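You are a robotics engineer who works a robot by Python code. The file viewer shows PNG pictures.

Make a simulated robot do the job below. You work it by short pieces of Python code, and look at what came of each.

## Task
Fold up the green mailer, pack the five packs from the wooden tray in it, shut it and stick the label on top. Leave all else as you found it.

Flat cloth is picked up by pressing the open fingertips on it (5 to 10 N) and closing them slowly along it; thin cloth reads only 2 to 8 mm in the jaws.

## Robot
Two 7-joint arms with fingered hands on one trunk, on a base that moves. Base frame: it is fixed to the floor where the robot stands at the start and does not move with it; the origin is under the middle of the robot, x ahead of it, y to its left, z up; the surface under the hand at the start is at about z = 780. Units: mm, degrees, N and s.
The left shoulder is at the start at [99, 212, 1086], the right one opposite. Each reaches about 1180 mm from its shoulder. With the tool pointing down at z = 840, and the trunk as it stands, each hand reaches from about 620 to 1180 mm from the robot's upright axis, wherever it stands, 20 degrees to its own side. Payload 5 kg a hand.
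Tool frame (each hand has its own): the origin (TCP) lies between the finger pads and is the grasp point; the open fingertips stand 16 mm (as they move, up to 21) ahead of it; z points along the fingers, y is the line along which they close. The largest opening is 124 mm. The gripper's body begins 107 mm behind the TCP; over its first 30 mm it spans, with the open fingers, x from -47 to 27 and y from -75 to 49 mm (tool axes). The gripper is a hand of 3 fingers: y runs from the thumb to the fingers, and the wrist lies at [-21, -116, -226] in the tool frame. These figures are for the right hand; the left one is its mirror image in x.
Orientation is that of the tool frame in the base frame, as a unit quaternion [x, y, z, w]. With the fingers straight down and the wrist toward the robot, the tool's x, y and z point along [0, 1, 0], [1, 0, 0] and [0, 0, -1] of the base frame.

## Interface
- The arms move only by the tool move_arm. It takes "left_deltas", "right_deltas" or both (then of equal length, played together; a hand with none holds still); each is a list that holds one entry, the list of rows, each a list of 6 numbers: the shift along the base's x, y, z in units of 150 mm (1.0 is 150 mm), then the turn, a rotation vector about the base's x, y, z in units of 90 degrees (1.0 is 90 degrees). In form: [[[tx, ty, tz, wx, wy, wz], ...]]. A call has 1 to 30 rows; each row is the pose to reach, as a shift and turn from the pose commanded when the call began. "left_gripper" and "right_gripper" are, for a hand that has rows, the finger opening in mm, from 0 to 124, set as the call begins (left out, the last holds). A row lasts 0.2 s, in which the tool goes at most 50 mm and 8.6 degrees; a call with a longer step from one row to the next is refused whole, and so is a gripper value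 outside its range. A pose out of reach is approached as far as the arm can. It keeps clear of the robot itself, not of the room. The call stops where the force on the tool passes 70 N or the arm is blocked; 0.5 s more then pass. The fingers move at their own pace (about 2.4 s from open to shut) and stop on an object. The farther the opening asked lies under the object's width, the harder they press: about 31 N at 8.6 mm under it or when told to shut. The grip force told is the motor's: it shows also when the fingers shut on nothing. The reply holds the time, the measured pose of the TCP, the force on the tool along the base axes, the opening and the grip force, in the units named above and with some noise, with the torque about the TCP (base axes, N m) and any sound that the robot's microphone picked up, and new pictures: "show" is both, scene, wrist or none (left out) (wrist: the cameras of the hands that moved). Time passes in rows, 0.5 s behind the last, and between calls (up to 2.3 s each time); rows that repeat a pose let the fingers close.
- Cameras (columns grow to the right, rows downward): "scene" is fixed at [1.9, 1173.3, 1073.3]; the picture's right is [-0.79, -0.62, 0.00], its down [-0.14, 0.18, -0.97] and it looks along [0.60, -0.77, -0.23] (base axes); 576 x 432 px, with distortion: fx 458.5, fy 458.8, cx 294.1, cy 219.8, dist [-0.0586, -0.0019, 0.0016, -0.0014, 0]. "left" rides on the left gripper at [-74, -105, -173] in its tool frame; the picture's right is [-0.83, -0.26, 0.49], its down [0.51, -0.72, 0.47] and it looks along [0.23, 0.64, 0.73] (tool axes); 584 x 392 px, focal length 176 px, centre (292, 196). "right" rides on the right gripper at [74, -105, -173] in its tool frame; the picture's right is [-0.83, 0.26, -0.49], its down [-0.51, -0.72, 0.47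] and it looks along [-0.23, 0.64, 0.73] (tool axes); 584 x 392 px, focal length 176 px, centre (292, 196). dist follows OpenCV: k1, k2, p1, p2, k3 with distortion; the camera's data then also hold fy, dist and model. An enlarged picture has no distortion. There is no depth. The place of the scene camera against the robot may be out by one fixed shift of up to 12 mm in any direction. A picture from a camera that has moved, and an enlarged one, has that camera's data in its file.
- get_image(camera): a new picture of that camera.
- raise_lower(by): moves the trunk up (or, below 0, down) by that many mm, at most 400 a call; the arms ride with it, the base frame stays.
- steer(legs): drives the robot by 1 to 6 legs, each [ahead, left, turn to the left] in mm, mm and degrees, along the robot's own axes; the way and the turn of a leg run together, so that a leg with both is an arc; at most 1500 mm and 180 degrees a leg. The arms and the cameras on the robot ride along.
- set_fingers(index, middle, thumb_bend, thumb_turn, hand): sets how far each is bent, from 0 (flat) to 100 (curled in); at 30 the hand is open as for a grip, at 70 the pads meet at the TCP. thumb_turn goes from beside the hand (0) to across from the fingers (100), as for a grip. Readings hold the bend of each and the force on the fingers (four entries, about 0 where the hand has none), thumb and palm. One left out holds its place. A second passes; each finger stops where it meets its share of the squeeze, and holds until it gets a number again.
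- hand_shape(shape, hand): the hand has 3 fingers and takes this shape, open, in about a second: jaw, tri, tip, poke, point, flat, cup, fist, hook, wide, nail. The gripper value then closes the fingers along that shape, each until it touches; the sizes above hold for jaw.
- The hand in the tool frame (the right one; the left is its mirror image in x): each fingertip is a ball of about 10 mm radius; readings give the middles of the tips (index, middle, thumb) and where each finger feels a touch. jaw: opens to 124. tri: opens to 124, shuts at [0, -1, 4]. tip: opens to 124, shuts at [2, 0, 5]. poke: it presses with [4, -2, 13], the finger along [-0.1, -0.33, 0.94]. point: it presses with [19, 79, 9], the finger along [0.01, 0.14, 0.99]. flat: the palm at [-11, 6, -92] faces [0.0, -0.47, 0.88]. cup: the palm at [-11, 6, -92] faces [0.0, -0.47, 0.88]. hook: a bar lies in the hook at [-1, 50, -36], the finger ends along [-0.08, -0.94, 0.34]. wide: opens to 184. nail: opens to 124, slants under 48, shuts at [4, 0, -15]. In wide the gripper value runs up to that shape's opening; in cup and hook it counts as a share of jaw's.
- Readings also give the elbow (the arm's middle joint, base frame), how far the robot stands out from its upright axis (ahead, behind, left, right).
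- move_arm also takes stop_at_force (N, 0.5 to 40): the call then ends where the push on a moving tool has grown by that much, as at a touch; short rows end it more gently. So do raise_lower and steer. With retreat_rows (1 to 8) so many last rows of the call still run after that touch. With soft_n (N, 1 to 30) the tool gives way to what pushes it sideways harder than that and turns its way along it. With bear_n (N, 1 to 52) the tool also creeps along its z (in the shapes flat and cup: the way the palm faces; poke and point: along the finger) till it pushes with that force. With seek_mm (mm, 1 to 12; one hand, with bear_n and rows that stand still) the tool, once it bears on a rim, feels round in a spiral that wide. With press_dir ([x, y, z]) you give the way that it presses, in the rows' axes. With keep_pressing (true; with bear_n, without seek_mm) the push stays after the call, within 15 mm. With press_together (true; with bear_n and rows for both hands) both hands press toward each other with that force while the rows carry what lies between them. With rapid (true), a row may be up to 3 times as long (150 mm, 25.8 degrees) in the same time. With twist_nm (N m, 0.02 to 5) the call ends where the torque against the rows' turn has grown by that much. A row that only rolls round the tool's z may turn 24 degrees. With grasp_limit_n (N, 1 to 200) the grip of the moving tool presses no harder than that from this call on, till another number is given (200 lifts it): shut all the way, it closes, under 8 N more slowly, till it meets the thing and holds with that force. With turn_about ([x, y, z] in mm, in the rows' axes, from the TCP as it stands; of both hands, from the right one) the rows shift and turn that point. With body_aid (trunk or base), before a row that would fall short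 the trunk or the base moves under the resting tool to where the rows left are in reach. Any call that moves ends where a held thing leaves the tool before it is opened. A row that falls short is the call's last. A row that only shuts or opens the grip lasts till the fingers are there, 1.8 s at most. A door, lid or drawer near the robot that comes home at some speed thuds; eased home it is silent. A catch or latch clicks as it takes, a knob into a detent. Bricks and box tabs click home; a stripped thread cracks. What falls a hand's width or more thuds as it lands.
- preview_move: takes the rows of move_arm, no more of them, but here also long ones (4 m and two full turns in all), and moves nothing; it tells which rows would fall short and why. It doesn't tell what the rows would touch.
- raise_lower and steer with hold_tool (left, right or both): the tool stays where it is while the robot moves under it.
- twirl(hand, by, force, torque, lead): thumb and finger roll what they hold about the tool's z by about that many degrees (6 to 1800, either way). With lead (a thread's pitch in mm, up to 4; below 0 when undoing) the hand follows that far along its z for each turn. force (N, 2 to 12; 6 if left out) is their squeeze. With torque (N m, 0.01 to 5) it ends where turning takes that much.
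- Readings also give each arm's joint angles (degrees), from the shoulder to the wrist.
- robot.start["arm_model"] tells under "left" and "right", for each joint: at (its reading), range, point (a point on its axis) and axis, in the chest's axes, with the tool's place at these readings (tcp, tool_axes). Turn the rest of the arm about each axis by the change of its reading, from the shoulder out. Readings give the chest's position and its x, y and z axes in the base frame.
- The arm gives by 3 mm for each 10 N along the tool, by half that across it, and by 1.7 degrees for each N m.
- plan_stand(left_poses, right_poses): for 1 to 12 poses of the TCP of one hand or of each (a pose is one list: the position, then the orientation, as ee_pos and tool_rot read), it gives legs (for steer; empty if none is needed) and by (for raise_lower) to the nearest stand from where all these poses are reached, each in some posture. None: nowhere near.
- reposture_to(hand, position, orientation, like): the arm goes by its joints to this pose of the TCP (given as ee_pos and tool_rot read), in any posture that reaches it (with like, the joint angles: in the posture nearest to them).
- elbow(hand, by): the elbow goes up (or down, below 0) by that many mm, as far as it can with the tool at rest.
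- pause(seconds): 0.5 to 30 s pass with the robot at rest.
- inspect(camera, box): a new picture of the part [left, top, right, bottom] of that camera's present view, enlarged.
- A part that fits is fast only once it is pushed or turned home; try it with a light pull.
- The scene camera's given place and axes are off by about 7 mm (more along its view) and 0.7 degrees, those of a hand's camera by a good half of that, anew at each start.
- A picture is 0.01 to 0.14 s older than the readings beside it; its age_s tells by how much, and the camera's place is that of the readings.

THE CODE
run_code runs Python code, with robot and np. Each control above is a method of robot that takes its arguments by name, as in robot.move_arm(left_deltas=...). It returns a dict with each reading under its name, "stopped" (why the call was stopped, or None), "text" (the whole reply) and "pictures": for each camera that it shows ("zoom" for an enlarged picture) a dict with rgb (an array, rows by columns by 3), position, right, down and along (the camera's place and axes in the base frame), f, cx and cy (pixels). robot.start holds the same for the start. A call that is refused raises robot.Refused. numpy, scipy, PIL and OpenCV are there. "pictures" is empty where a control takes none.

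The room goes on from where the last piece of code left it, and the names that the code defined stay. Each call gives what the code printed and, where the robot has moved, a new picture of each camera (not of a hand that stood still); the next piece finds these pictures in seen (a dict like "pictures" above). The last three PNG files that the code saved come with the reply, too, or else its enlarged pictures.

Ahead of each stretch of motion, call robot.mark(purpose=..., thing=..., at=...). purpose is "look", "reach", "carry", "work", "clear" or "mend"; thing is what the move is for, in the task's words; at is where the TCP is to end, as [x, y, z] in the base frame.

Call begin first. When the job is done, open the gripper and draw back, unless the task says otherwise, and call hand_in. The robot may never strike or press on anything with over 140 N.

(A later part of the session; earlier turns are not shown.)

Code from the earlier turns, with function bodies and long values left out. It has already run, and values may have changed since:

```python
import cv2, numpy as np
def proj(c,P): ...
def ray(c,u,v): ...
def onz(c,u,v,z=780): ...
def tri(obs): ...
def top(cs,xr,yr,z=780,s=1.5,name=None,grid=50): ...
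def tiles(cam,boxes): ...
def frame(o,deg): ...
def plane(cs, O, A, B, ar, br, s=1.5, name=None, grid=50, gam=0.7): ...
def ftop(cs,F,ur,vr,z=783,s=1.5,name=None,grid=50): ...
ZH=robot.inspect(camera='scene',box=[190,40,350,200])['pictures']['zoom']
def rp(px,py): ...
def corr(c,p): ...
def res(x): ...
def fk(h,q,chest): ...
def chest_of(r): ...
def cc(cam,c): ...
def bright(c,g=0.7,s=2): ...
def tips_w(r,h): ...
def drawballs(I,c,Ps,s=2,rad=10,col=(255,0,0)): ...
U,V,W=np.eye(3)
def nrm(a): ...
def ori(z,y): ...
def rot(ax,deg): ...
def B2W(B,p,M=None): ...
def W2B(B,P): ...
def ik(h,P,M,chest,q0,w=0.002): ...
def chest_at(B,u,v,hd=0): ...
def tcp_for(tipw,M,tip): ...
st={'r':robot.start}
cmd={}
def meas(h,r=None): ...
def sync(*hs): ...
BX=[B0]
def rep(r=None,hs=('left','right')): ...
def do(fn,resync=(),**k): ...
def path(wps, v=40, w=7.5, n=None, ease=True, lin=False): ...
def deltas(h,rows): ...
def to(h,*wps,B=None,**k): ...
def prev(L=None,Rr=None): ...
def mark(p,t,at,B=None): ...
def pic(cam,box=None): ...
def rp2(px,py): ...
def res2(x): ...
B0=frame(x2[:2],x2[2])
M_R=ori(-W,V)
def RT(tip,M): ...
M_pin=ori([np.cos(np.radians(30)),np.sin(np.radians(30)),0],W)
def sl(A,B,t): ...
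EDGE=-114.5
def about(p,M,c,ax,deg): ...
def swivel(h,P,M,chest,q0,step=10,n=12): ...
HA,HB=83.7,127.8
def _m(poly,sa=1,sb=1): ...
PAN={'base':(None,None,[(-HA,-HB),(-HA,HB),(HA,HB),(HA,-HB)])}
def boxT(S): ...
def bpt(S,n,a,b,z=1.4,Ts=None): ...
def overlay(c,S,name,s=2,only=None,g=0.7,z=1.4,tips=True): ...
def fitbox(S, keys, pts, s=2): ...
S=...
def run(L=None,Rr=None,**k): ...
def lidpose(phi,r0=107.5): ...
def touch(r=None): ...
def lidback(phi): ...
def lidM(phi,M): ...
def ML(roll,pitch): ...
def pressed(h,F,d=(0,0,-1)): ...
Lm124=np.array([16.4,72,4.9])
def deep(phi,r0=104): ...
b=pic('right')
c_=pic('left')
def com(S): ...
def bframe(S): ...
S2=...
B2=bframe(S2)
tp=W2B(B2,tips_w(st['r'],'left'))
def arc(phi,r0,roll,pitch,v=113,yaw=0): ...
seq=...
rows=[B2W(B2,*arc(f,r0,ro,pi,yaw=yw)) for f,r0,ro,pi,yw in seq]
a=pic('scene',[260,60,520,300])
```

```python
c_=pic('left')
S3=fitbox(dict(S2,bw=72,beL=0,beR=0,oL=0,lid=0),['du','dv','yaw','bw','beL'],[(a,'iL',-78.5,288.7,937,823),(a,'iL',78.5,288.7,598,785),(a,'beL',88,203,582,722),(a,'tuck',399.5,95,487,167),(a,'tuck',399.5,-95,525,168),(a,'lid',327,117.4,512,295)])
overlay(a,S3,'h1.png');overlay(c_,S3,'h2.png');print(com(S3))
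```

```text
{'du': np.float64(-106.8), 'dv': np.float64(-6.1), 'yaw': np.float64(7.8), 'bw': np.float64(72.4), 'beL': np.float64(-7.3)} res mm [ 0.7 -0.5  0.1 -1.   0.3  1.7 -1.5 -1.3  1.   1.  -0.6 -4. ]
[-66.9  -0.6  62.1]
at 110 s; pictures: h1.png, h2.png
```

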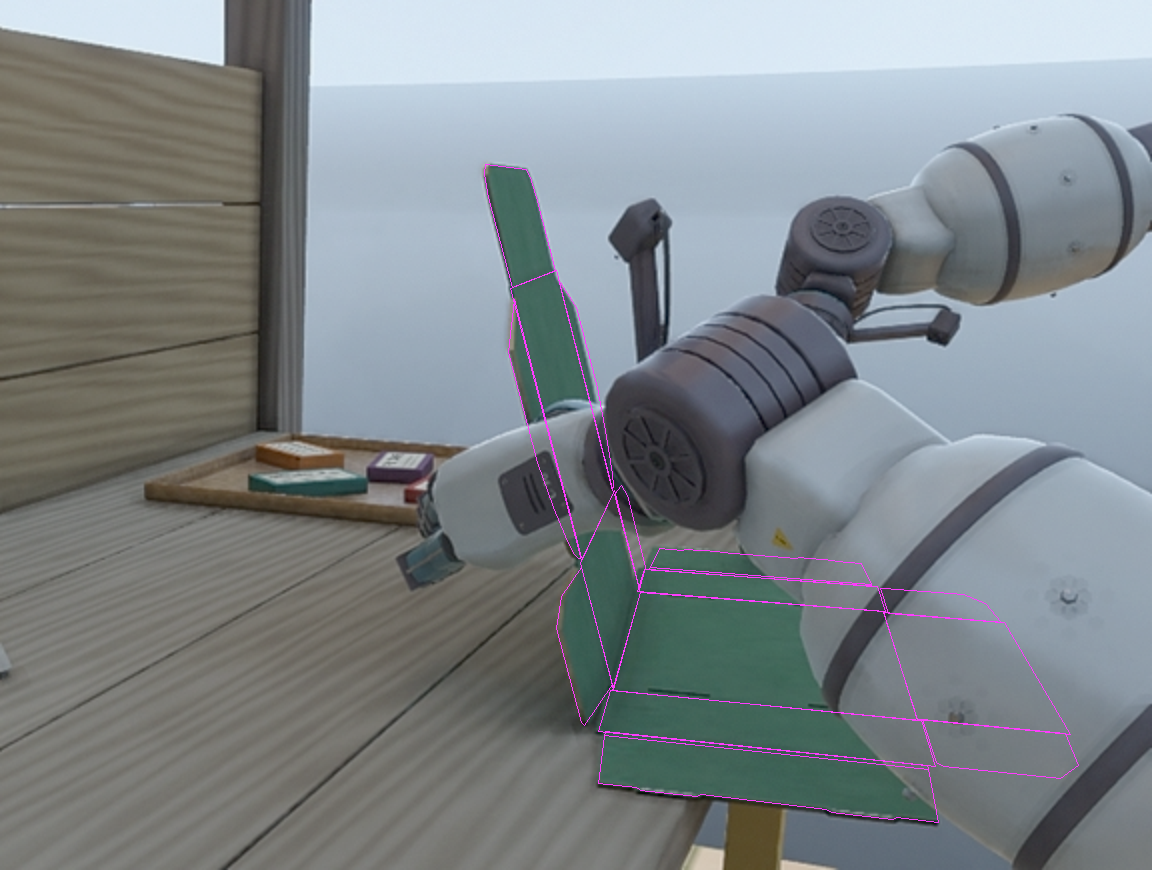

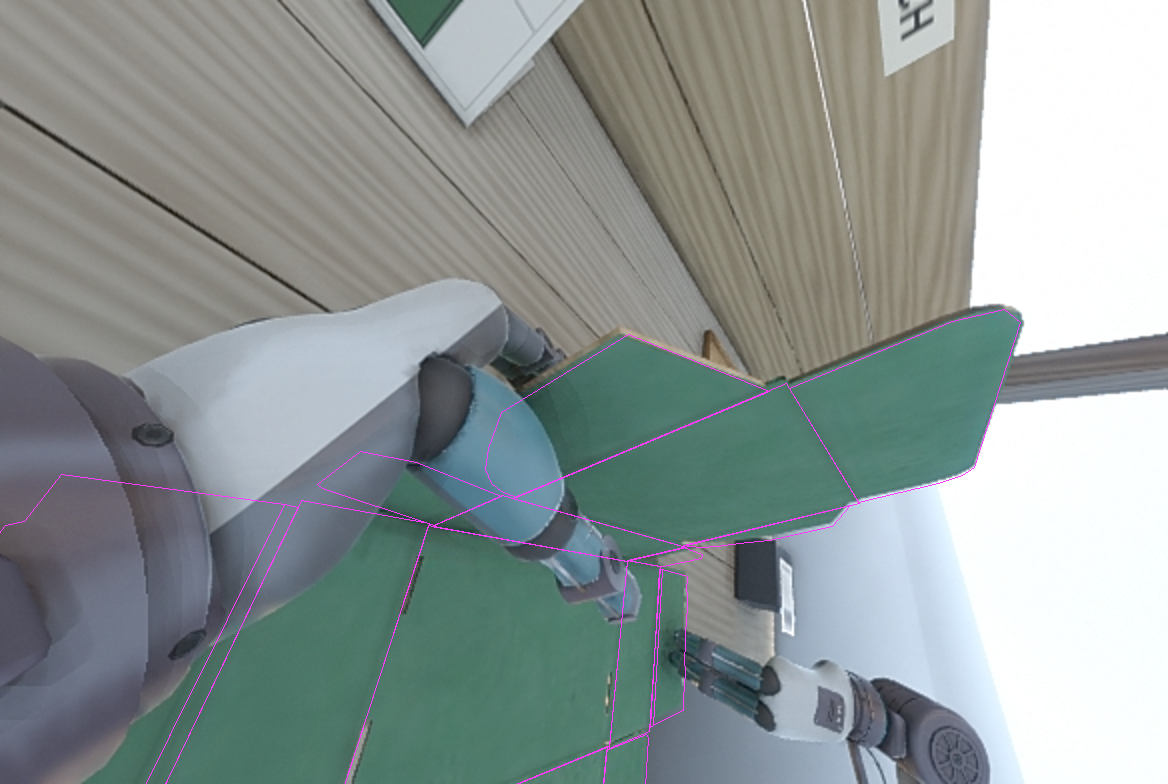

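```python
Lth=np.array([0.4,-71.8,1.5])
Mp=ML(78,28)
wps=[(tcp_for([-66,140,70],ML(72,22),Lth),ML(72,22)),(tcp_for([-52,148,23],Mp,Lth),Mp)]
r1=to('left',*wps,v=35);r2=path([r1[-1],B2W(B0,tcp_for([24,152,22],Mp,Lth),Mp)],v=14)
for p,M in r1+r2[-1:]: print([W2B(B0,p+M@q).round().tolist() for q in ([0,-72,2],[16,72,5],[37,80,-50],[21,-116,-226])])
mark('mend','green mailer',W2B(B0,r2[-1][0]))
r=run(r1+r2,None);touch()
a=pic('scene',[260,60,520,300]);S=dict(du=-60,dv=-2,yaw=0.2,bw=72,beL=-7,beR=-7);overlay(a,S,'h1.png')
```

```text
[[-59.0, 112.0, 138.0], [60.0, 135.0, 58.0], [53.0, 193.0, 48.0], [-123.0, 331.0, 188.0]]
[[-65.0, 126.0, 108.0], [60.0, 148.0, 39.0], [58.0, 207.0, 33.0], [-121.0, 343.0, 171.0]]
[[-66.0, 138.0, 76.0], [65.0, 158.0, 17.0], [66.0, 217.0, 16.0], [-115.0, 352.0, 153.0]]
[[-59.0, 145.0, 40.0], [77.0, 165.0, -7.0], [79.0, 224.0, -3.0], [-107.0, 355.0, 131.0]]
[[-52.0, 147.0, 23.0], [85.0, 166.0, -19.0], [89.0, 225.0, -12.0], [-100.0, 354.0, 120.0]]
[[24.0, 151.0, 22.0], [161.0, 170.0, -20.0], [165.0, 229.0, -13.0], [-24.0, 358.0, 119.0]]
t 112.8 stopped None []
  left tcp [ 91.1 159.5  29.8] err [-3.3 -0.6 19.9] 4.9 F [-11.8  -1.4  33.5] gap 123.2 grip 0.1 ff [0.0, 32.7, 0.1, 0.0, 0.8, 0.0]
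    tips [[163.4, 158.1, 28.3], [162.3, 168.4, 9.9], [19.5, 151.5, 36.3]] q [81.1, 27.2, -23.2, 70.6, 77.5, -54.6, 34.2] elb [-458.  418.   23.]
  right tcp [ -85.7 -261.6   21.3] err [-0.9 -0.1 11. ] 0.6 F [ 3.7  1.4 25.9] gap 12.7 grip 0.1 ff [0.0, 0.0, 0.0, 0.0, 26.4, 0.0]
    tips [[-93.5, -246.2, 16.9], [-69.6, -245.4, 21.3], [-84.0, -277.3, 16.8]] q [134.9, 54.3, -113.0, 85.1, 141.0, -53.1, -84.0] elb [-481. -582.  340.]
['left_touch: [-, [18.6, 76.6, 15.2], [6.3, -67.1, 5.8]]', 'right_touch: [-, -, [3.1, -20.0, 15.9]]']
at 113 s; pictures: scene, left, h1.png
```

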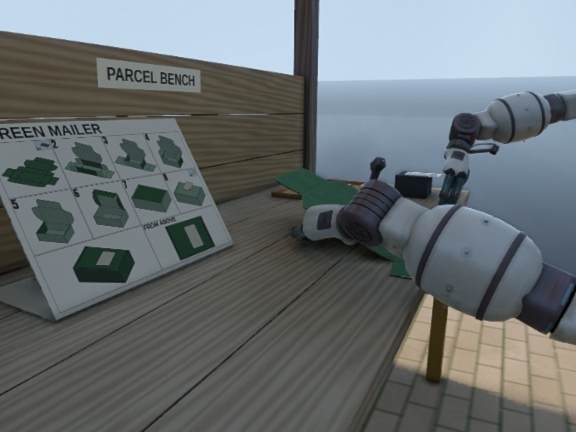

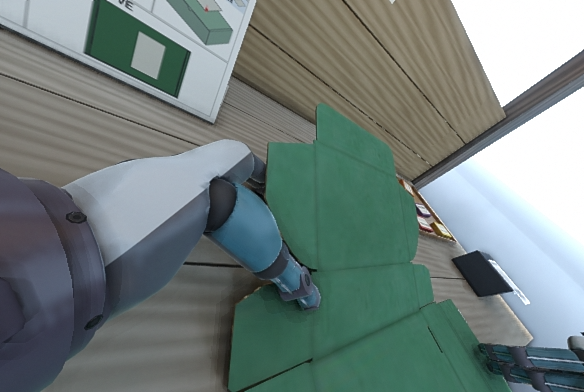

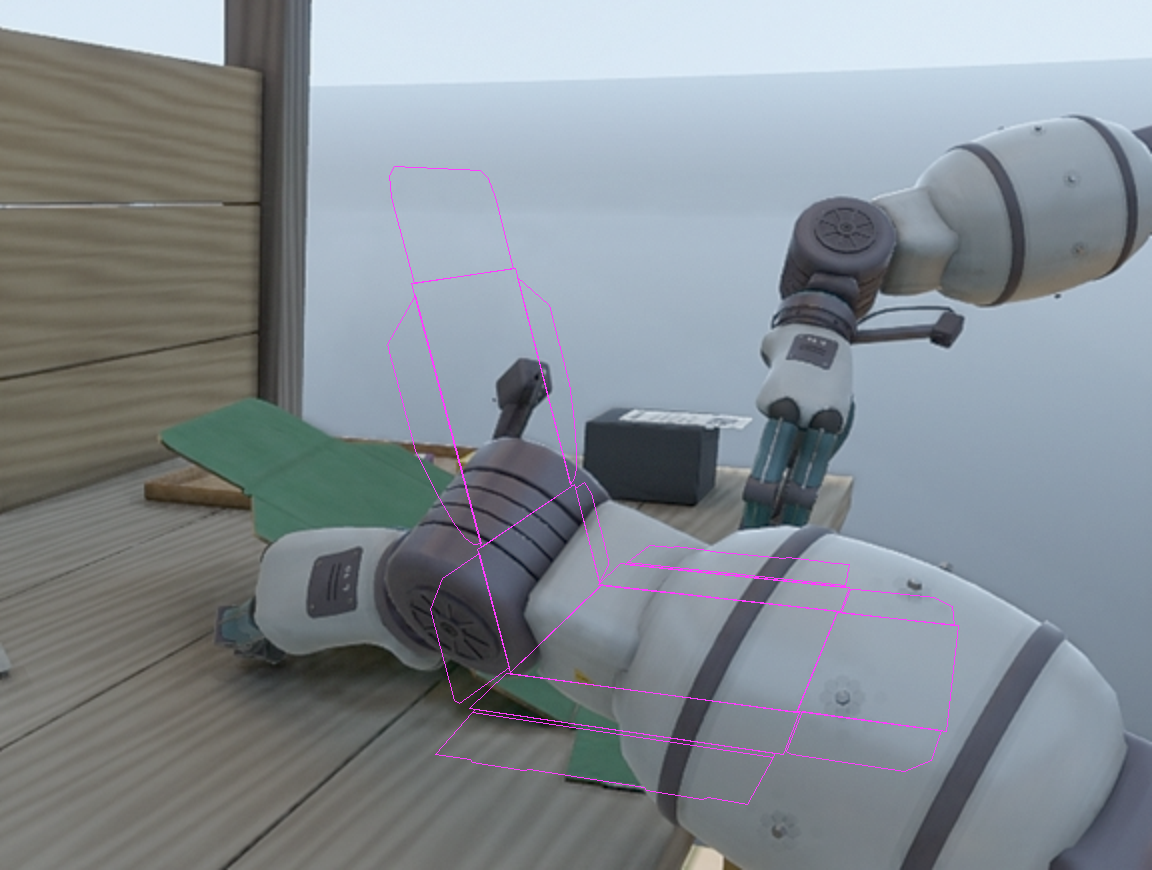

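```python
def onplane(c,px,py,P0,n,s=2):
    d=ray(c,px/s-0.5,py/s-0.5);return c['position']+d*((P0-c['position'])@n)/(d@n)
z37=pic('scene',[400,190,540,300]);P,M=B2W(B0,[-172.2,-17,1.4],M_pin)
for n,px,py,x in (('iMCP',965,282,26),('iPIP',783,261,29),('iDIP',673,287,24),('itip',598,315,8),('mMCP',915,235,-20),('mPIP',733,191,-8),('mDIP',618,243,-6),('tB',1020,515,12),('tMCP',797,577,13),('tIP',660,543,13),('palm',850,320,10),('back',1050,360,10),('flange',1040,640,-21),('fl2',1140,540,-21),('fl3',960,650,-21)):
    print(n,((onplane(z37,px,py,P+M@[x,0,0],M[:,0])-P)@M).round())
P,M=meas('left',robot.start);zz=cc('scene',ZH)
for n,px,py,x in (('mMCP',400,435,22),('mPIP',303,576,33),('mDIP',303,686,31),('iPIP',413,592,-4),('iDIP',393,682,0),('tB',650,370,0),('tMCP',645,550,13),('tIP',676,692,13)):
    print(n,((onplane(zz,px,py,P+M@[x,0,0],M[:,0])-P)@M).round())
```

```text
iMCP [ 26.  41. -92.]
iPIP [ 29.  49. -35.]
iDIP [24. 40. -7.]
itip [ 8. 28.  6.]
mMCP [ -20.   44. -103.]
mPIP [ -8.  60. -39.]
mDIP [-6. 45. -5.]
tB [  12.  -34. -127.]
tMCP [ 13. -51. -60.]
tIP [ 13. -40. -17.]
palm [ 10.  26. -69.]
back [  10.   13. -131.]
flange [ -21.  -85. -161.]
fl2 [ -21.  -53. -189.]
fl3 [ -21.  -88. -136.]
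mMCP [ 22.  40. -95.]
mPIP [ 33.  73. -51.]
mDIP [ 31.  76. -16.]
iPIP [ -4.  61. -45.]
iDIP [  0.  67. -16.]
tB [   0.  -42. -115.]
tMCP [ 13. -51. -65.]
tIP [ 13. -63. -25.]
at 113 s; pictures: 170_zoom.png
```

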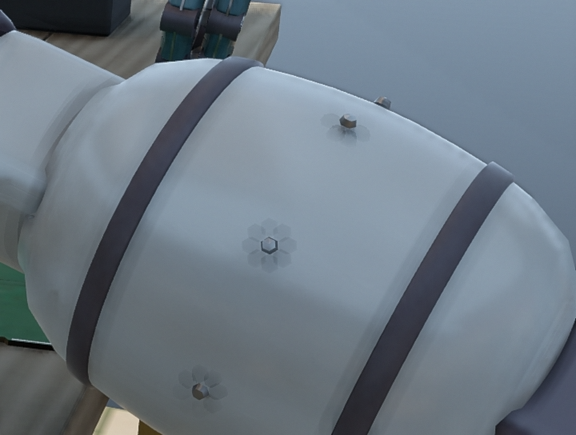

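```python
HJ={'iM':((16,38,-92),(16,38,-92),14),'iP':((14,64,-44),(14,49,-37),13),'iD':((11,70,-15),(11,40,-8),12),'iT':((8.5,71,4.5),(8,28,5),10),
'mM':((-20,42,-100),(-20,42,-100),14),'mP':((-20,77,-50),(-20,60,-40),13),'mD':((-18,79,-15),(-18,45,-7),12),'mT':((-16.4,72,4.9),(-16.4,28,5),10),
'tB':((0,-42,-118),(0,-42,-118),20),'tM':((0,-56,-65),(0,-51,-60),16),'tI':((0,-67,-24),(0,-40,-17),13),'tT':((0,-72,2),(0,-28.5,4),10)}
HF={'palm1':((10,25,-95),20),'palm2':((-15,25,-98),22),'palm3':((0,-5,-122),28),'palm4':((-5,-40,-138),30),'flange':((-21,-72,-165),42),'wrist':((-21,-116,-226),52),'cam':((74,-105,-173),22),'stalk':((35,-95,-172),10)}
def spheres(h,g):
    t=(124-g)/87;J={k:(np.array(a)+(np.array(b)-np.array(a))*t,r) for k,(a,b,r) in HJ.items()}
    if g>124:
        for k,dz in (('iT',-22),('mT',-22),('tT',-18),('iD',-14),('mD',-14),('tI',-10),('iP',-4),('mP',-4)): J[k]=(J[k][0]+[0,0,dz*((g-124)/60)**1.5],J[k][1])
    out=dict(J)
    for ch_ in (('iM','iP','iD','iT'),('mM','mP','mD','mT'),('tB','tM','tI','tT')):
        for p_,q_ in zip(ch_[:-1],ch_[1:]):
            for f in ((.33,.67) if p_[1] in 'MB' else (.5,)): out[p_+q_[1]+str(int(f*10))]=(J[p_][0]*(1-f)+J[q_][0]*f,min(J[p_][1],J[q_][1])-1)
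    out.update({k:(np.array(a,float),r) for k,(a,r) in HF.items()})
    P=np.array([v[0] for v in out.values()])*[-1 if h=='left' else 1,1,1]
    return list(out),P,np.array([v[1] for v in out.values()])
def dpoly(Q,poly):
    A=np.array(poly,float);Bq=np.roll(A,-1,0);d=Bq-A
    t=np.clip(((Q[:,None]-A)*d).sum(-1)/(d*d).sum(-1),0,1);e=np.linalg.norm(Q[:,None]-A-t[...,None]*d,axis=-1).min(1)
    ins=np.array([cv2.pointPolygonTest(A.astype(np.float32),(float(x),float(y)),False)>=0 for x,y in Q])
    return np.where(ins,0,e)
OBST={'bench':([EDGE,-900,-35],[520,1500,0]),'disp':([-45,-560,0],[120,-425,90]),'tray':([185,-650,0],[500,-262,24]),'card':([290,255,0],[480,700,320])}
def clear(h,rows,g,Ss,lim=6,skip=(),every=1):
    for i,(p,M) in enumerate(rows):
        if i%every and i!=len(rows)-1: continue
        gi=g[i] if hasattr(g,'__len__') else g;S_=Ss[i] if isinstance(Ss,list) else Ss
        nm,P,rr=spheres(h,gi);Pw=p+P@M.T;Pb=W2B(B0,Pw);o=[]
        for k,(lo,hi) in OBST.items():
            q=np.maximum(np.array(lo)-Pb,Pb-np.array(hi));d=np.linalg.norm(np.maximum(q,0),axis=1)+np.minimum(q.max(1),0)-rr
            j=d.argmin()
            if d[j]<lim and k not in skip: o.append(f'{k}:{nm[j]}{d[j]:+.0f}')
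        if S_ is not None:
            Ts=boxT(S_)
            for n,(par,hg,poly) in PAN.items():
                if n in skip: continue
                Q=(Pw-Ts[n][:3,3])@Ts[n][:3,:3];d=np.hypot(dpoly(Q[:,:2],poly),Q[:,2]-1.4)-1.4-rr;j=d.argmin()
                if d[j]<lim: o.append(f"{n}:{nm[j]}{d[j]:+.0f}{'i' if Q[j,2]>1.4 else 'o'}")
        print(i,W2B(B0,p).round(),' '.join(o))
Mp=ML(104,28)
wps=[(tcp_for([8,152,48],ML(82,28),Lth),ML(82,28)),(tcp_for([-30,150,42],ML(92,28),Lth),ML(92,28)),(tcp_for([-54,150,22],Mp,Lth),Mp)]
r1=to('left',*wps,v=18,w=5);print(len(r1))
clear('left',r1,124,[dict(S3,bw=f) for f in np.linspace(22,72,len(r1))])
print([W2B(B0,p+M@Lth).round().tolist() for p,M in r1])
```

```text
8
0 [ 93. 160.  18.] bench:mT-21 bw:tT+2i beL:tT-8i dL:tT+3i
1 [ 86. 159.  34.] bench:mT-3 bw:tT+5i beL:tT-2i dL:tT+5i
2 [ 73. 157.  42.] beL:tT+1i
3 [ 57. 153.  44.] beL:tT+3i
4 [ 41. 150.  45.] 
5 [ 29. 147.  44.] 
6 [ 19. 144.  41.] beL:tM+3i
7 [ 16. 143.  38.] beL:tM-3i
[[22.0, 152.0, 29.0], [15.0, 152.0, 43.0], [2.0, 152.0, 47.0], [-15.0, 151.0, 46.0], [-31.0, 150.0, 42.0], [-42.0, 150.0, 35.0], [-51.0, 150.0, 27.0], [-54.0, 150.0, 22.0]]
at 113 s; pictures: none, as the robot has not moved
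```

```python
Mp=ML(100,28)
wps=[(tcp_for([8,156,50],ML(82,28),Lth),ML(82,28)),(tcp_for([-32,165,42],ML(92,28),Lth),ML(92,28)),(tcp_for([-60,170,20],Mp,Lth),Mp)]
r1=to('left',*wps,v=18,w=5)
clear('left',r1[-2:],124,S3)
mark('mend','green mailer',W2B(B0,r1[-1][0]))
r=run(r1,None);touch()
a=pic('scene',[260,60,520,300]);overlay(a,S3,'h1.png')
```

```text
0 [ 17. 165.  37.] beL:tMI3+4i
1 [ 11. 165.  32.] 
t 115.7 stopped None []
  left tcp [  8.3 165.7  30.2] err [-2.3  0.4 -1.9] 0.6 F [ 0.9 -0.2 -0.9] gap 118.7 grip 0.0 ff [0.1, 0.0, 0.0, 0.0, 0.1, 0.1]
    tips [[77.0, 152.6, 46.8], [80.7, 163.6, 25.8], [-62.8, 169.5, 17.7]] q [70.1, 30.2, -16.2, 83.2, 87.6, -53.3, 14.9] elb [-521.  443.  -20.]
  right tcp [ -83.4 -260.8   21.1] err [ 1.4  0.7 10.8] 0.3 F [ 0.2 -1.3 28.9] gap 13.8 grip 0.1 ff [0.0, 0.0, 0.1, 0.0, 28.9, 0.0]
    tips [[-91.2, -245.5, 16.7], [-67.2, -244.6, 20.9], [-84.5, -277.4, 16.0]] q [135.3, 54.4, -113.0, 85.3, 140.7, -53.3, -83.4] elb [-481. -582.  340.]
['right_touch: [-, -, [4.5, -20.9, 15.9]]']
at 116 s; pictures: scene, left, h1.png
```

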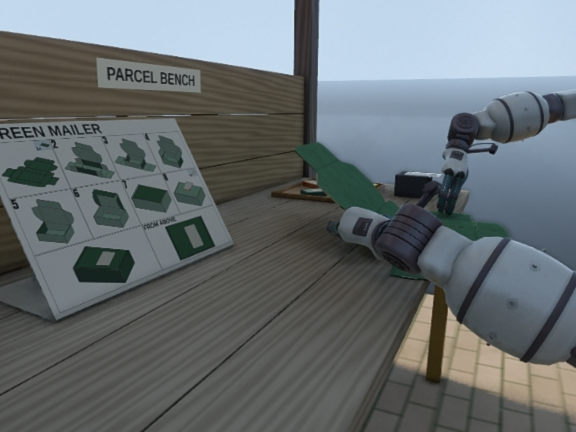

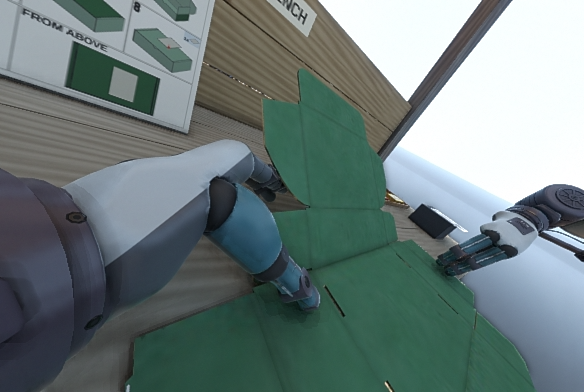

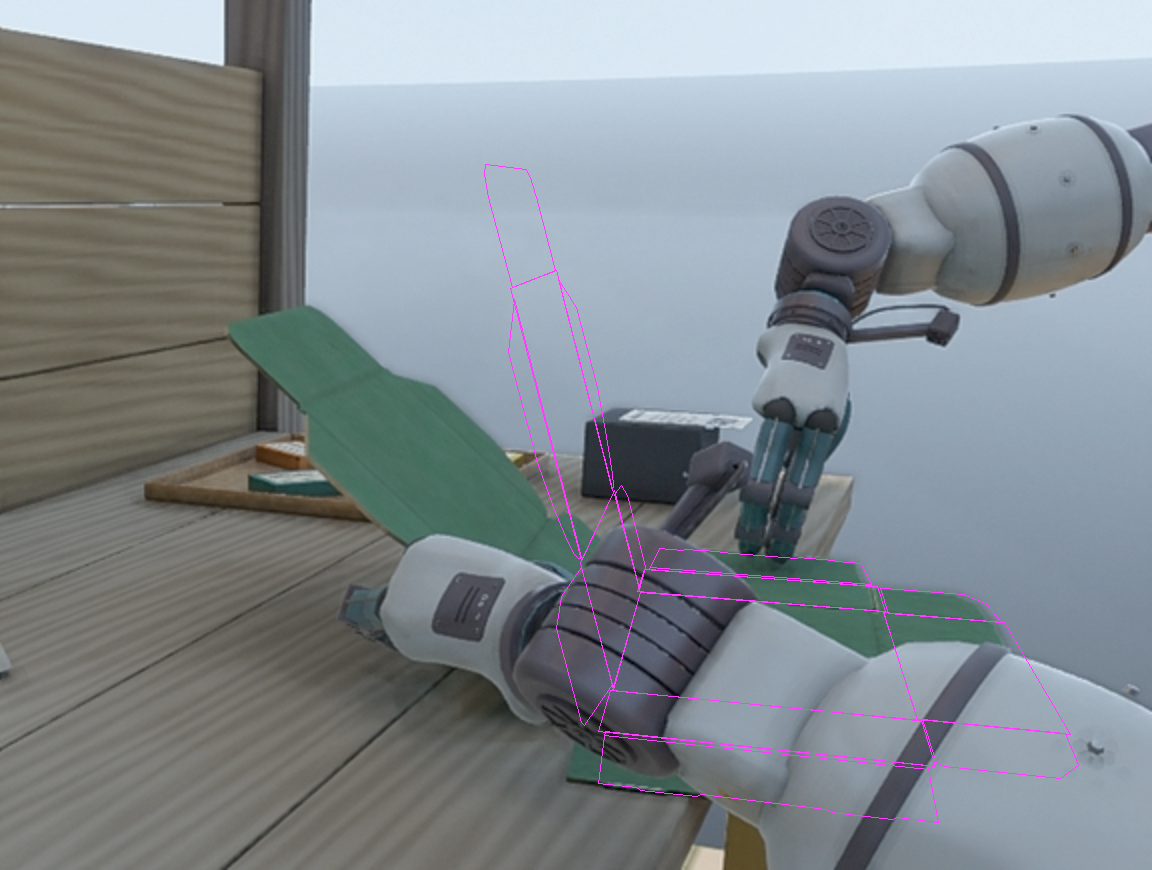

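```python
c_=pic('left',[120,60,584,392]);S=dict(S3,du=-98,yaw=6.3,dv=-4,bw=40)
S=fitbox(S,['du','dv','yaw','bw'],[(a,'iL',78.5,288.7,568,780),(a,'tuck',393.7,106.7,229,331),(a,'tuck',393.7,-106.7,312,306),(a,'lid',327,117.4,303,412),(a,'dR',295.3,-185.6,436,387)])
overlay(c_,S,'h1.png');overlay(a,S,'h2.png')
```

```text
{'du': np.float64(-96.7), 'dv': np.float64(-2.5), 'yaw': np.float64(7.2), 'bw': np.float64(40.2)} res mm [ 1.1  0.4 -1.1  0.1  3.3  1.9 -1.5 -3.2 -1.9  0.3]
at 116 s; pictures: h1.png, h2.png
```

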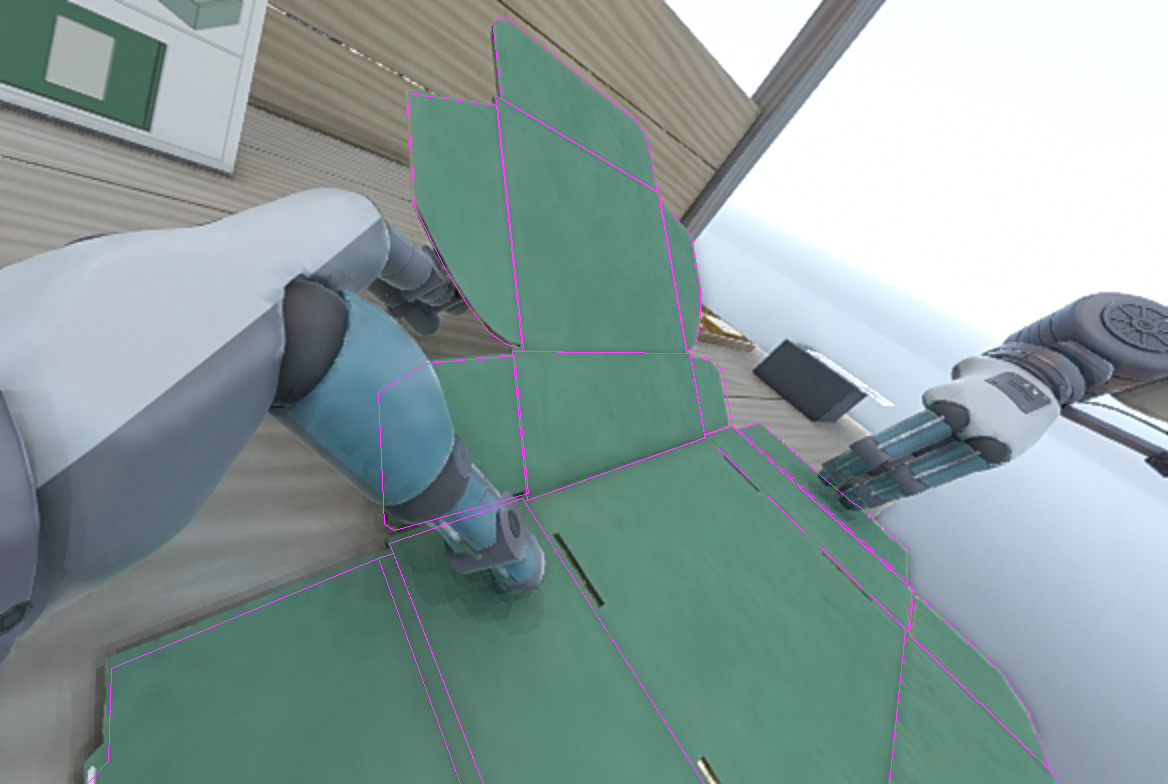

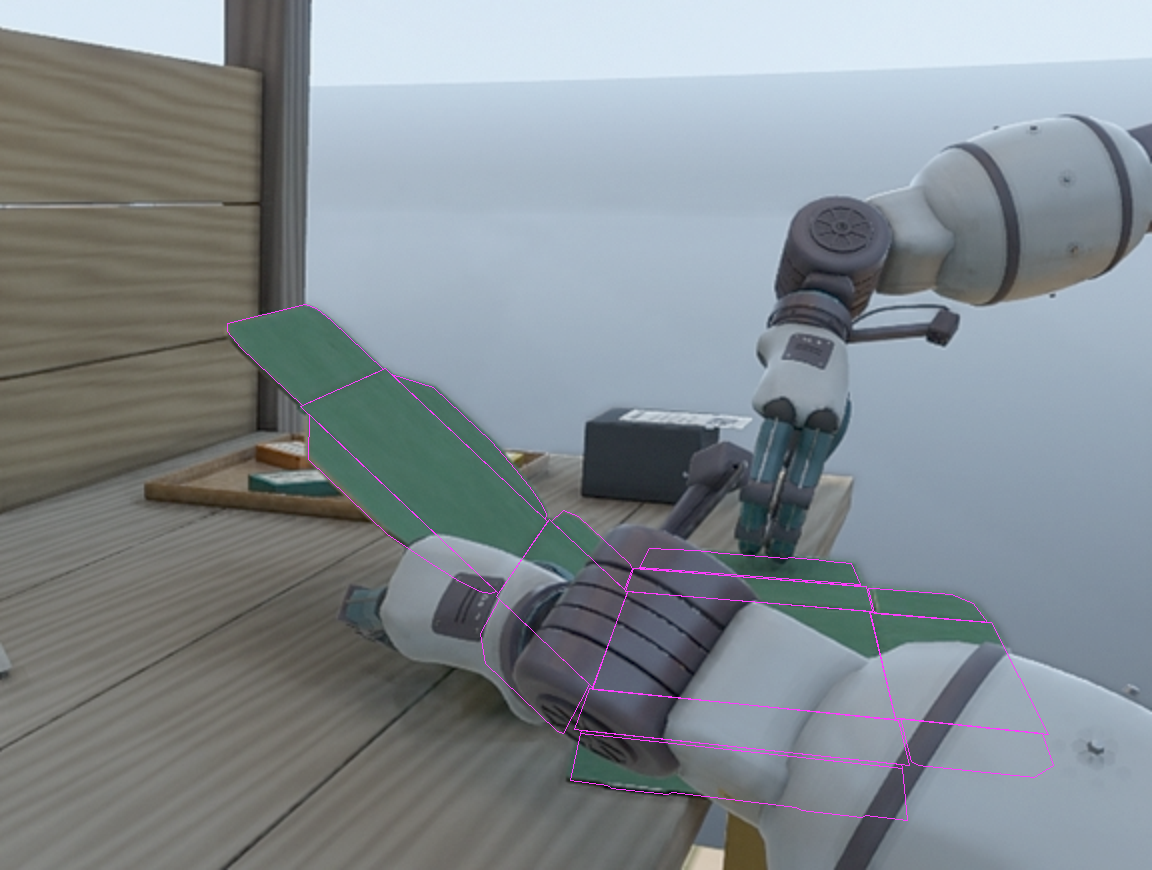

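```python
S.update(du=-97,dv=-2.8,yaw=6.9,bw=40,beL=-5,beR=-5);B=bframe(S);BX[0]=B
def inB(h): return W2B(B,cmd[h][0]),B[1].T@cmd[h][1]
M_H=rot(U,1.5)@rot(V,-10)@M_R
pH,MH=inB('right')
Rrows=to('right',(pH+[0,6,30],MH),([15,-110,55],sl(MH,M_H,0.7)),([22,-45,32],M_H),([22,-45,22],M_H),v=35)
clear('right',Rrows,list(np.linspace(12,80,len(Rrows))),S);prev(None,Rrows)
def thumb(g): return np.array([0,-(g/2+10),3.])
def pp(S_,n,a,b,off,**k): return W2B(B,bpt(dict(S_,**k),n,a,b,1.4+off))
Me=ML(96,17)
seq=[(40,-5,38,64,-17),(55,0,40,64,-11.5),(70,5,42,64,-11.5),(82,15,42,63,-11.5),(85,35,42,62,-11.5),(85,55,42,60,-11.5),(84,75,42,58,-11.5),(83,95,42,56,-11.5),(81,112,42,54,-11.5),(80,125,42,53,-11.5)]
SS=[dict(S,bw=f,beL=e) for f,e,_,_,_ in seq]
tp=[pp(S,'beL',HA+rw,124.5+re,o,bw=f,beL=e) for f,e,rw,re,o in seq];tp[0][2]=19;print(np.round(tp))
r2=[B2W(B,tcp_for(t,Me,thumb(90)),Me) for t in tp]
r1=to('left',(tcp_for([58,222,24],ML(99,22),thumb(110)),ML(99,22)),(tcp_for([100,236,22],ML(98,19),thumb(95)),ML(98,19)),(tcp_for([132,216,20],Me,thumb(90)),Me),(tcp_for(tp[0]+[2,4,0],Me,thumb(90)),Me),v=28)
clear('left',r1,list(np.linspace(120,90,4))+[90]*20,S);clear('left',r2,90,SS);prev(r1+r2)
```

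```text
0 [ -85. -260.   27.] 
1 [ -84. -239.   46.] 
2 [ -80. -207.   51.] 
3 [ -76. -174.   53.] 
4 [ -72. -142.   55.] 
5 [ -69. -109.   55.] 
6 [-69. -77.  51.] 
7 [-70. -47.  38.] 
8 [-70. -45.  22.] base:iT+4i
every row is in reach
right fingertips at the last pose, as now bent (base frame): [[400.0, 150.0, 791.0], [422.0, 160.0, 795.0], [417.0, 123.0, 793.0]]
[[127. 187.  19.]
 [116. 189.  28.]
 [104. 189.  39.]
 [ 84. 188.  44.]
 [ 61. 182.  46.]
 [ 45. 168.  47.]
 [ 35. 151.  49.]
 [ 32. 131.  50.]
 [ 37. 115.  51.]
 [ 42. 104.  51.]]
0 [  4. 176.  33.] dL:iP+1o
1 [ -4. 199.  34.] 
2 [ -4. 223.  35.] 
3 [  8. 243.  33.] 
4 [ 31. 250.  30.] 
5 [ 53. 242.  28.] 
6 [ 64. 222.  26.] bench:mT+4 beL:tT-1o
7 [ 63. 210.  25.] bench:mT+4 beL:tIT5-5o
0 [ 61. 206.  25.] bench:mT+4 beL:tI-8o
1 [ 50. 206.  34.] beL:tI-5o
2 [ 37. 205.  45.] beL:tI-2o
3 [ 18. 202.  50.] beL:tT+0o
4 [ -4. 193.  52.] beL:tT+0o
5 [-18. 177.  53.] beL:tT+0o
6 [-26. 159.  55.] beL:tT+0o
7 [-26. 139.  56.] beL:tT+0o
8 [-20. 123.  58.] beL:tT+0o
9 [-14. 113.  58.] beL:tT+0o
every row is in reach
left fingertips at the last pose, as now bent (base frame): [[495.0, 321.0, 851.0], [496.0, 328.0, 828.0], [360.0, 280.0, 830.0]]
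at 116 s; pictures: scene
```

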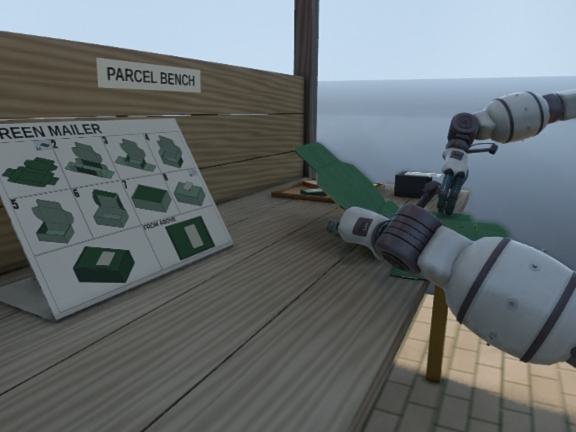

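```python
Me0=ML(100,18)
r1=to('left',(tcp_for([56,222,25],ML(100,22),thumb(110)),ML(100,22)),(tcp_for([104,238,24],Me0,thumb(95)),Me0),(tcp_for([144,222,24],Me0,thumb(90)),Me0),(tcp_for([142,190,23],Me0,thumb(90)),Me0),v=28)
clear('left',r1[-4:],90,S)
mark('reach','green mailer floor and back ear',[22,-45,20],B)
r=run(r1,Rrows,lg=90,rg=80,quiet=True);rep(r)
r=run(None,[cmd['right']]*4,bear_n=26,press_dir=[0,0,-1],keep_pressing=True,quiet=True);rep(r,('right',));pressed('right',26);touch()
a=pic('scene',[260,60,520,300]);overlay(a,S,'h1.png');c_=pic('left');overlay(c_,S,'h2.png')
```

```text
0 [ 40. 251.  34.] 
1 [ 66. 244.  34.] 
2 [ 77. 223.  33.] beL:tT+5o
3 [ 75. 209.  33.] beL:tI-2o
t 118.6 stopped None []
  left tcp [194.3 190.2  33. ] err [-1.8  0.2 -0. ] 0.2 F [ 0.   0.3 -1.5] gap 90.5 grip 0.1 ff [0.1, 0.0, 0.0, 0.0, 0.0, 0.1]
    tips [[247.6, 180.3, 47.6], [250.5, 186.8, 26.4], [139.4, 189.3, 22.3]] q [72.9, 26.1, -11.5, 71.3, 93.7, -49.9, 9.1] elb [-349.  466.  -20.]
  right tcp [ 23.5 -44.6  19.4] err [ 1.5  0.4 -2.6] 0.3 F [-0.8  0.8  7. ] gap 81.2 grip 0.0 ff [0.0, 0.0, 0.0, 0.1, 7.6, 0.0]
    tips [[15.4, 3.8, 14.2], [40.1, 4.9, 17.3], [24.5, -95.2, 13.9]] q [137.6, 34.8, -115.4, 86.7, 134.2, -43.6, -70.5] elb [-333. -418.  372.]
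t 119.9 stopped None []
  right tcp [ 23.5 -43.8  19.1] err [0. 0. 0.] 0.0 F [-2.5  1.9 25.3] gap 79.8 grip 0.0 ff [6.5, 0.0, 0.0, 0.1, 18.2, 0.0]
    tips [[17.2, 6.2, 13.4], [40.4, 5.6, 16.7], [24.1, -94.1, 15.3]] q [137.4, 34.6, -115.4, 86.6, 133.5, -43.6, -70.0] elb [-332. -415.  372.]
['right_touch: [[13.2, 53.9, 14.5], -, [3.7, -57.9, 14.8]]']
at 120 s; pictures: scene, right, left, h1.png, h2.png
```

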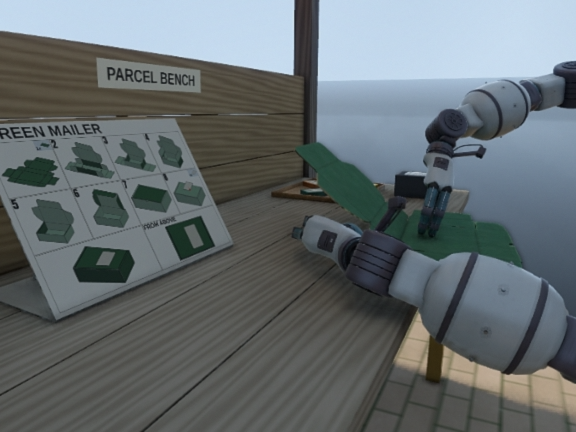

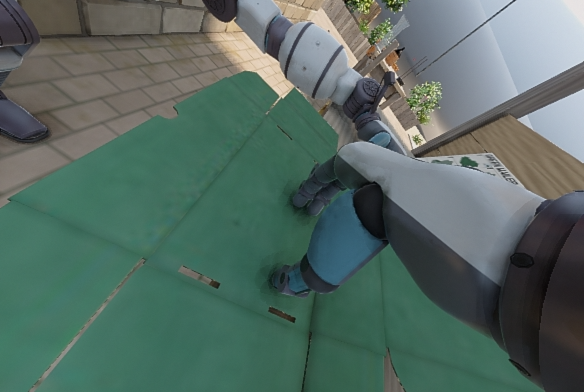

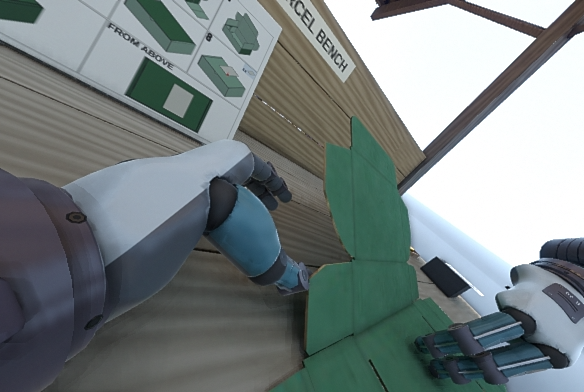

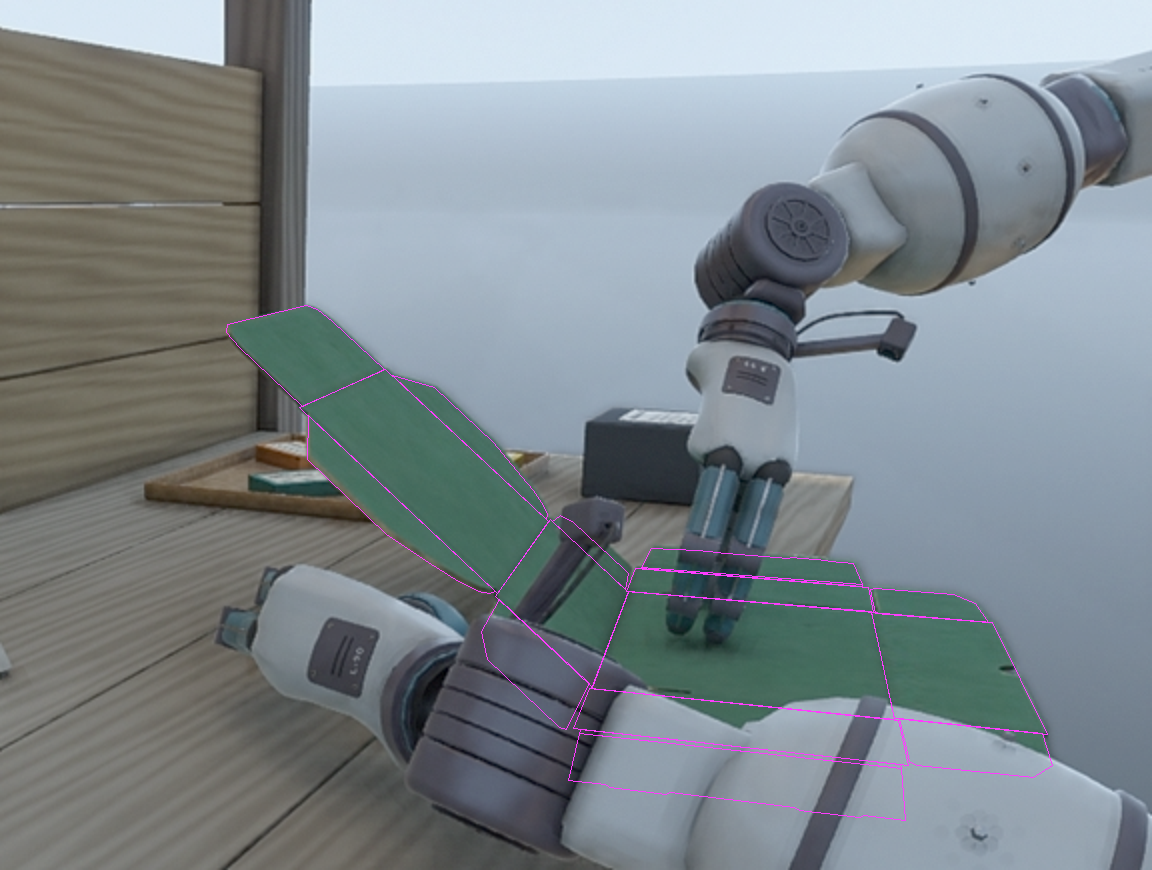

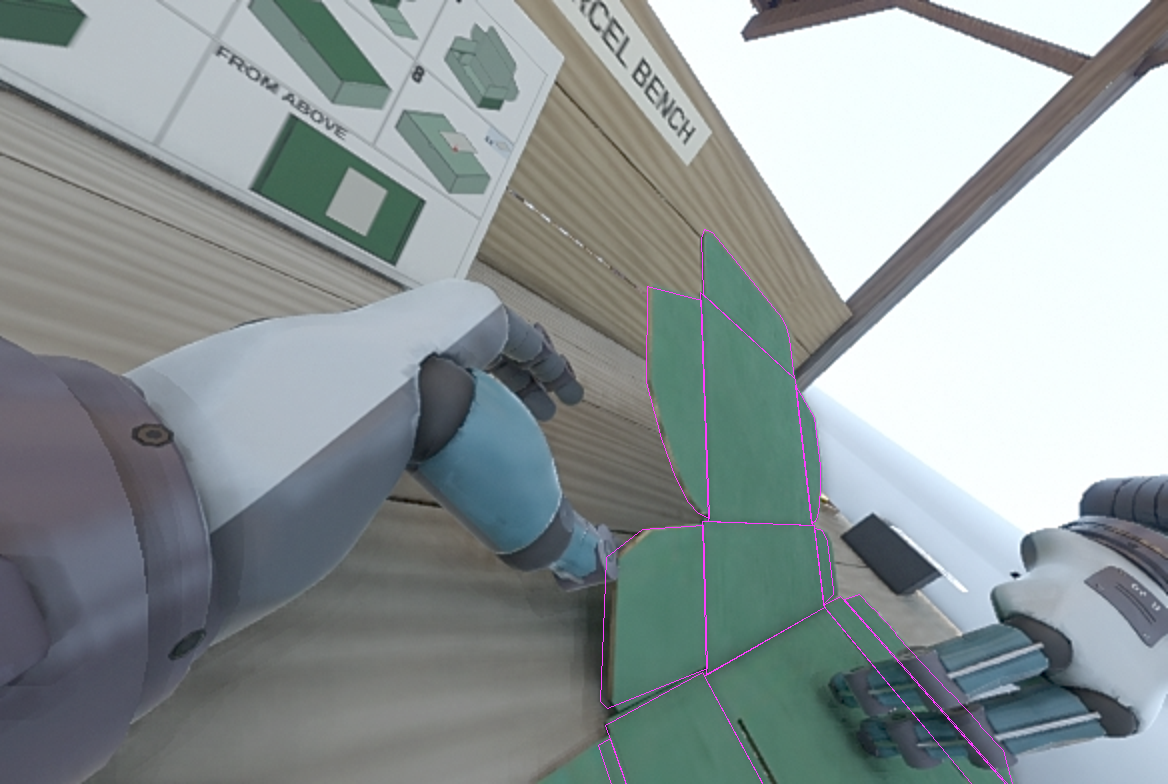

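```python
def forearm(h,rows,every=3):
    r=st['r'];q=np.array(r[h+'_joint angles']);ch=chest_of(r);o=[]
    for i,(p,M) in enumerate(rows):
        if i%every and i!=len(rows)-1: continue
        q,e=ik(h,p,M,ch,q);pts=fk(h,q,ch)[2];Wr,E=W2B(B0,pts[5]),W2B(B0,pts[3]);d=nrm(E-Wr);m=[]
        for s_,rr in ((0,52),(60,50),(100,58),(140,76),(190,88),(250,76),(320,60)):
            P=Wr+s_*d;dd=[]
            for k,(lo,hi) in OBST.items():
                qq=np.maximum(np.array(lo)-P,P-np.array(hi));dd.append(np.linalg.norm(np.maximum(qq,0))+min(qq.max(),0)-rr)
            m.append(min(dd))
        o.append((i,round(min(m)),round(e,1),q.round().astype(int).tolist(),E.round().astype(int).tolist()))
    for x in o: print('  forearm',*x)
r2=[B2W(B,tcp_for(t,M,thumb(90)),M) for t,M in zip([[130,189,25]]+tp[1:],[ML(99,18),ML(98,17.5)]+[Me]*8)]
forearm('left',[cmd['left']]+r2)
mark('work','green mailer left back ear',W2B(B,r2[-1][0]),B)
r=run(r2,None);touch()
c_=pic('left');overlay(c_,dict(S,bw=80,beL=125),'h2.png');a=pic('scene',[260,60,520,300]);overlay(a,dict(S,bw=80,beL=125),'h1.png')
```

```text
forearm 0 3 0.0 [73, 26, -12, 70, 94, -50, 8] [-497, 415, -17]
  forearm 3 27 0.0 [69, 29, -12, 80, 90, -48, 20] [-531, 439, -30]
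  forearm 6 45 0.0 [62, 31, -12, 92, 86, -46, 29] [-574, 454, -49]
  forearm 9 50 0.0 [63, 29, -15, 95, 79, -44, 35] [-565, 433, -57]
  forearm 10 48 0.0 [64, 28, -15, 94, 78, -44, 35] [-558, 426, -57]
t 122.4 stopped None []
  left tcp [ 93.8 106.3  59.4] err [-2.7  1.5  1.6] 0.5 F [ 0.1  1.8 -0.6] gap 89.2 grip 9.4 ff [1.6, 0.1, 0.0, 0.0, 0.7, 0.0]
    tips [[144.9, 97.8, 71.4], [148.5, 104.2, 49.1], [38.9, 104.6, 52.7]] q [63.8, 28.9, -16.5, 94.6, 79.3, -42.3, 35.2] elb [-407.  493.  -52.]
  right tcp [ 23.1 -43.9  19. ] err [-0.5 -0.1  9.3] 0.2 F [-1.4  1.5 25.1] gap 79.7 grip 1.7 ff [7.3, 0.0, 0.0, 0.0, 18.4, 0.0]
    tips [[16.7, 6.0, 13.3], [39.9, 4.5, 17.0], [24.9, -94.4, 14.5]] q [137.4, 34.6, -115.4, 86.6, 133.4, -43.6, -69.8] elb [-335. -418.  371.]
['left_touch: [[-21.6, 41.8, -64.7], -, [-0.2, -51.3, 13.0]]', 'right_touch: [[13.2, 54.0, 15.3], -, [3.1, -57.8, 15.2]]']
at 123 s; pictures: scene, left, h2.png, h1.png
```

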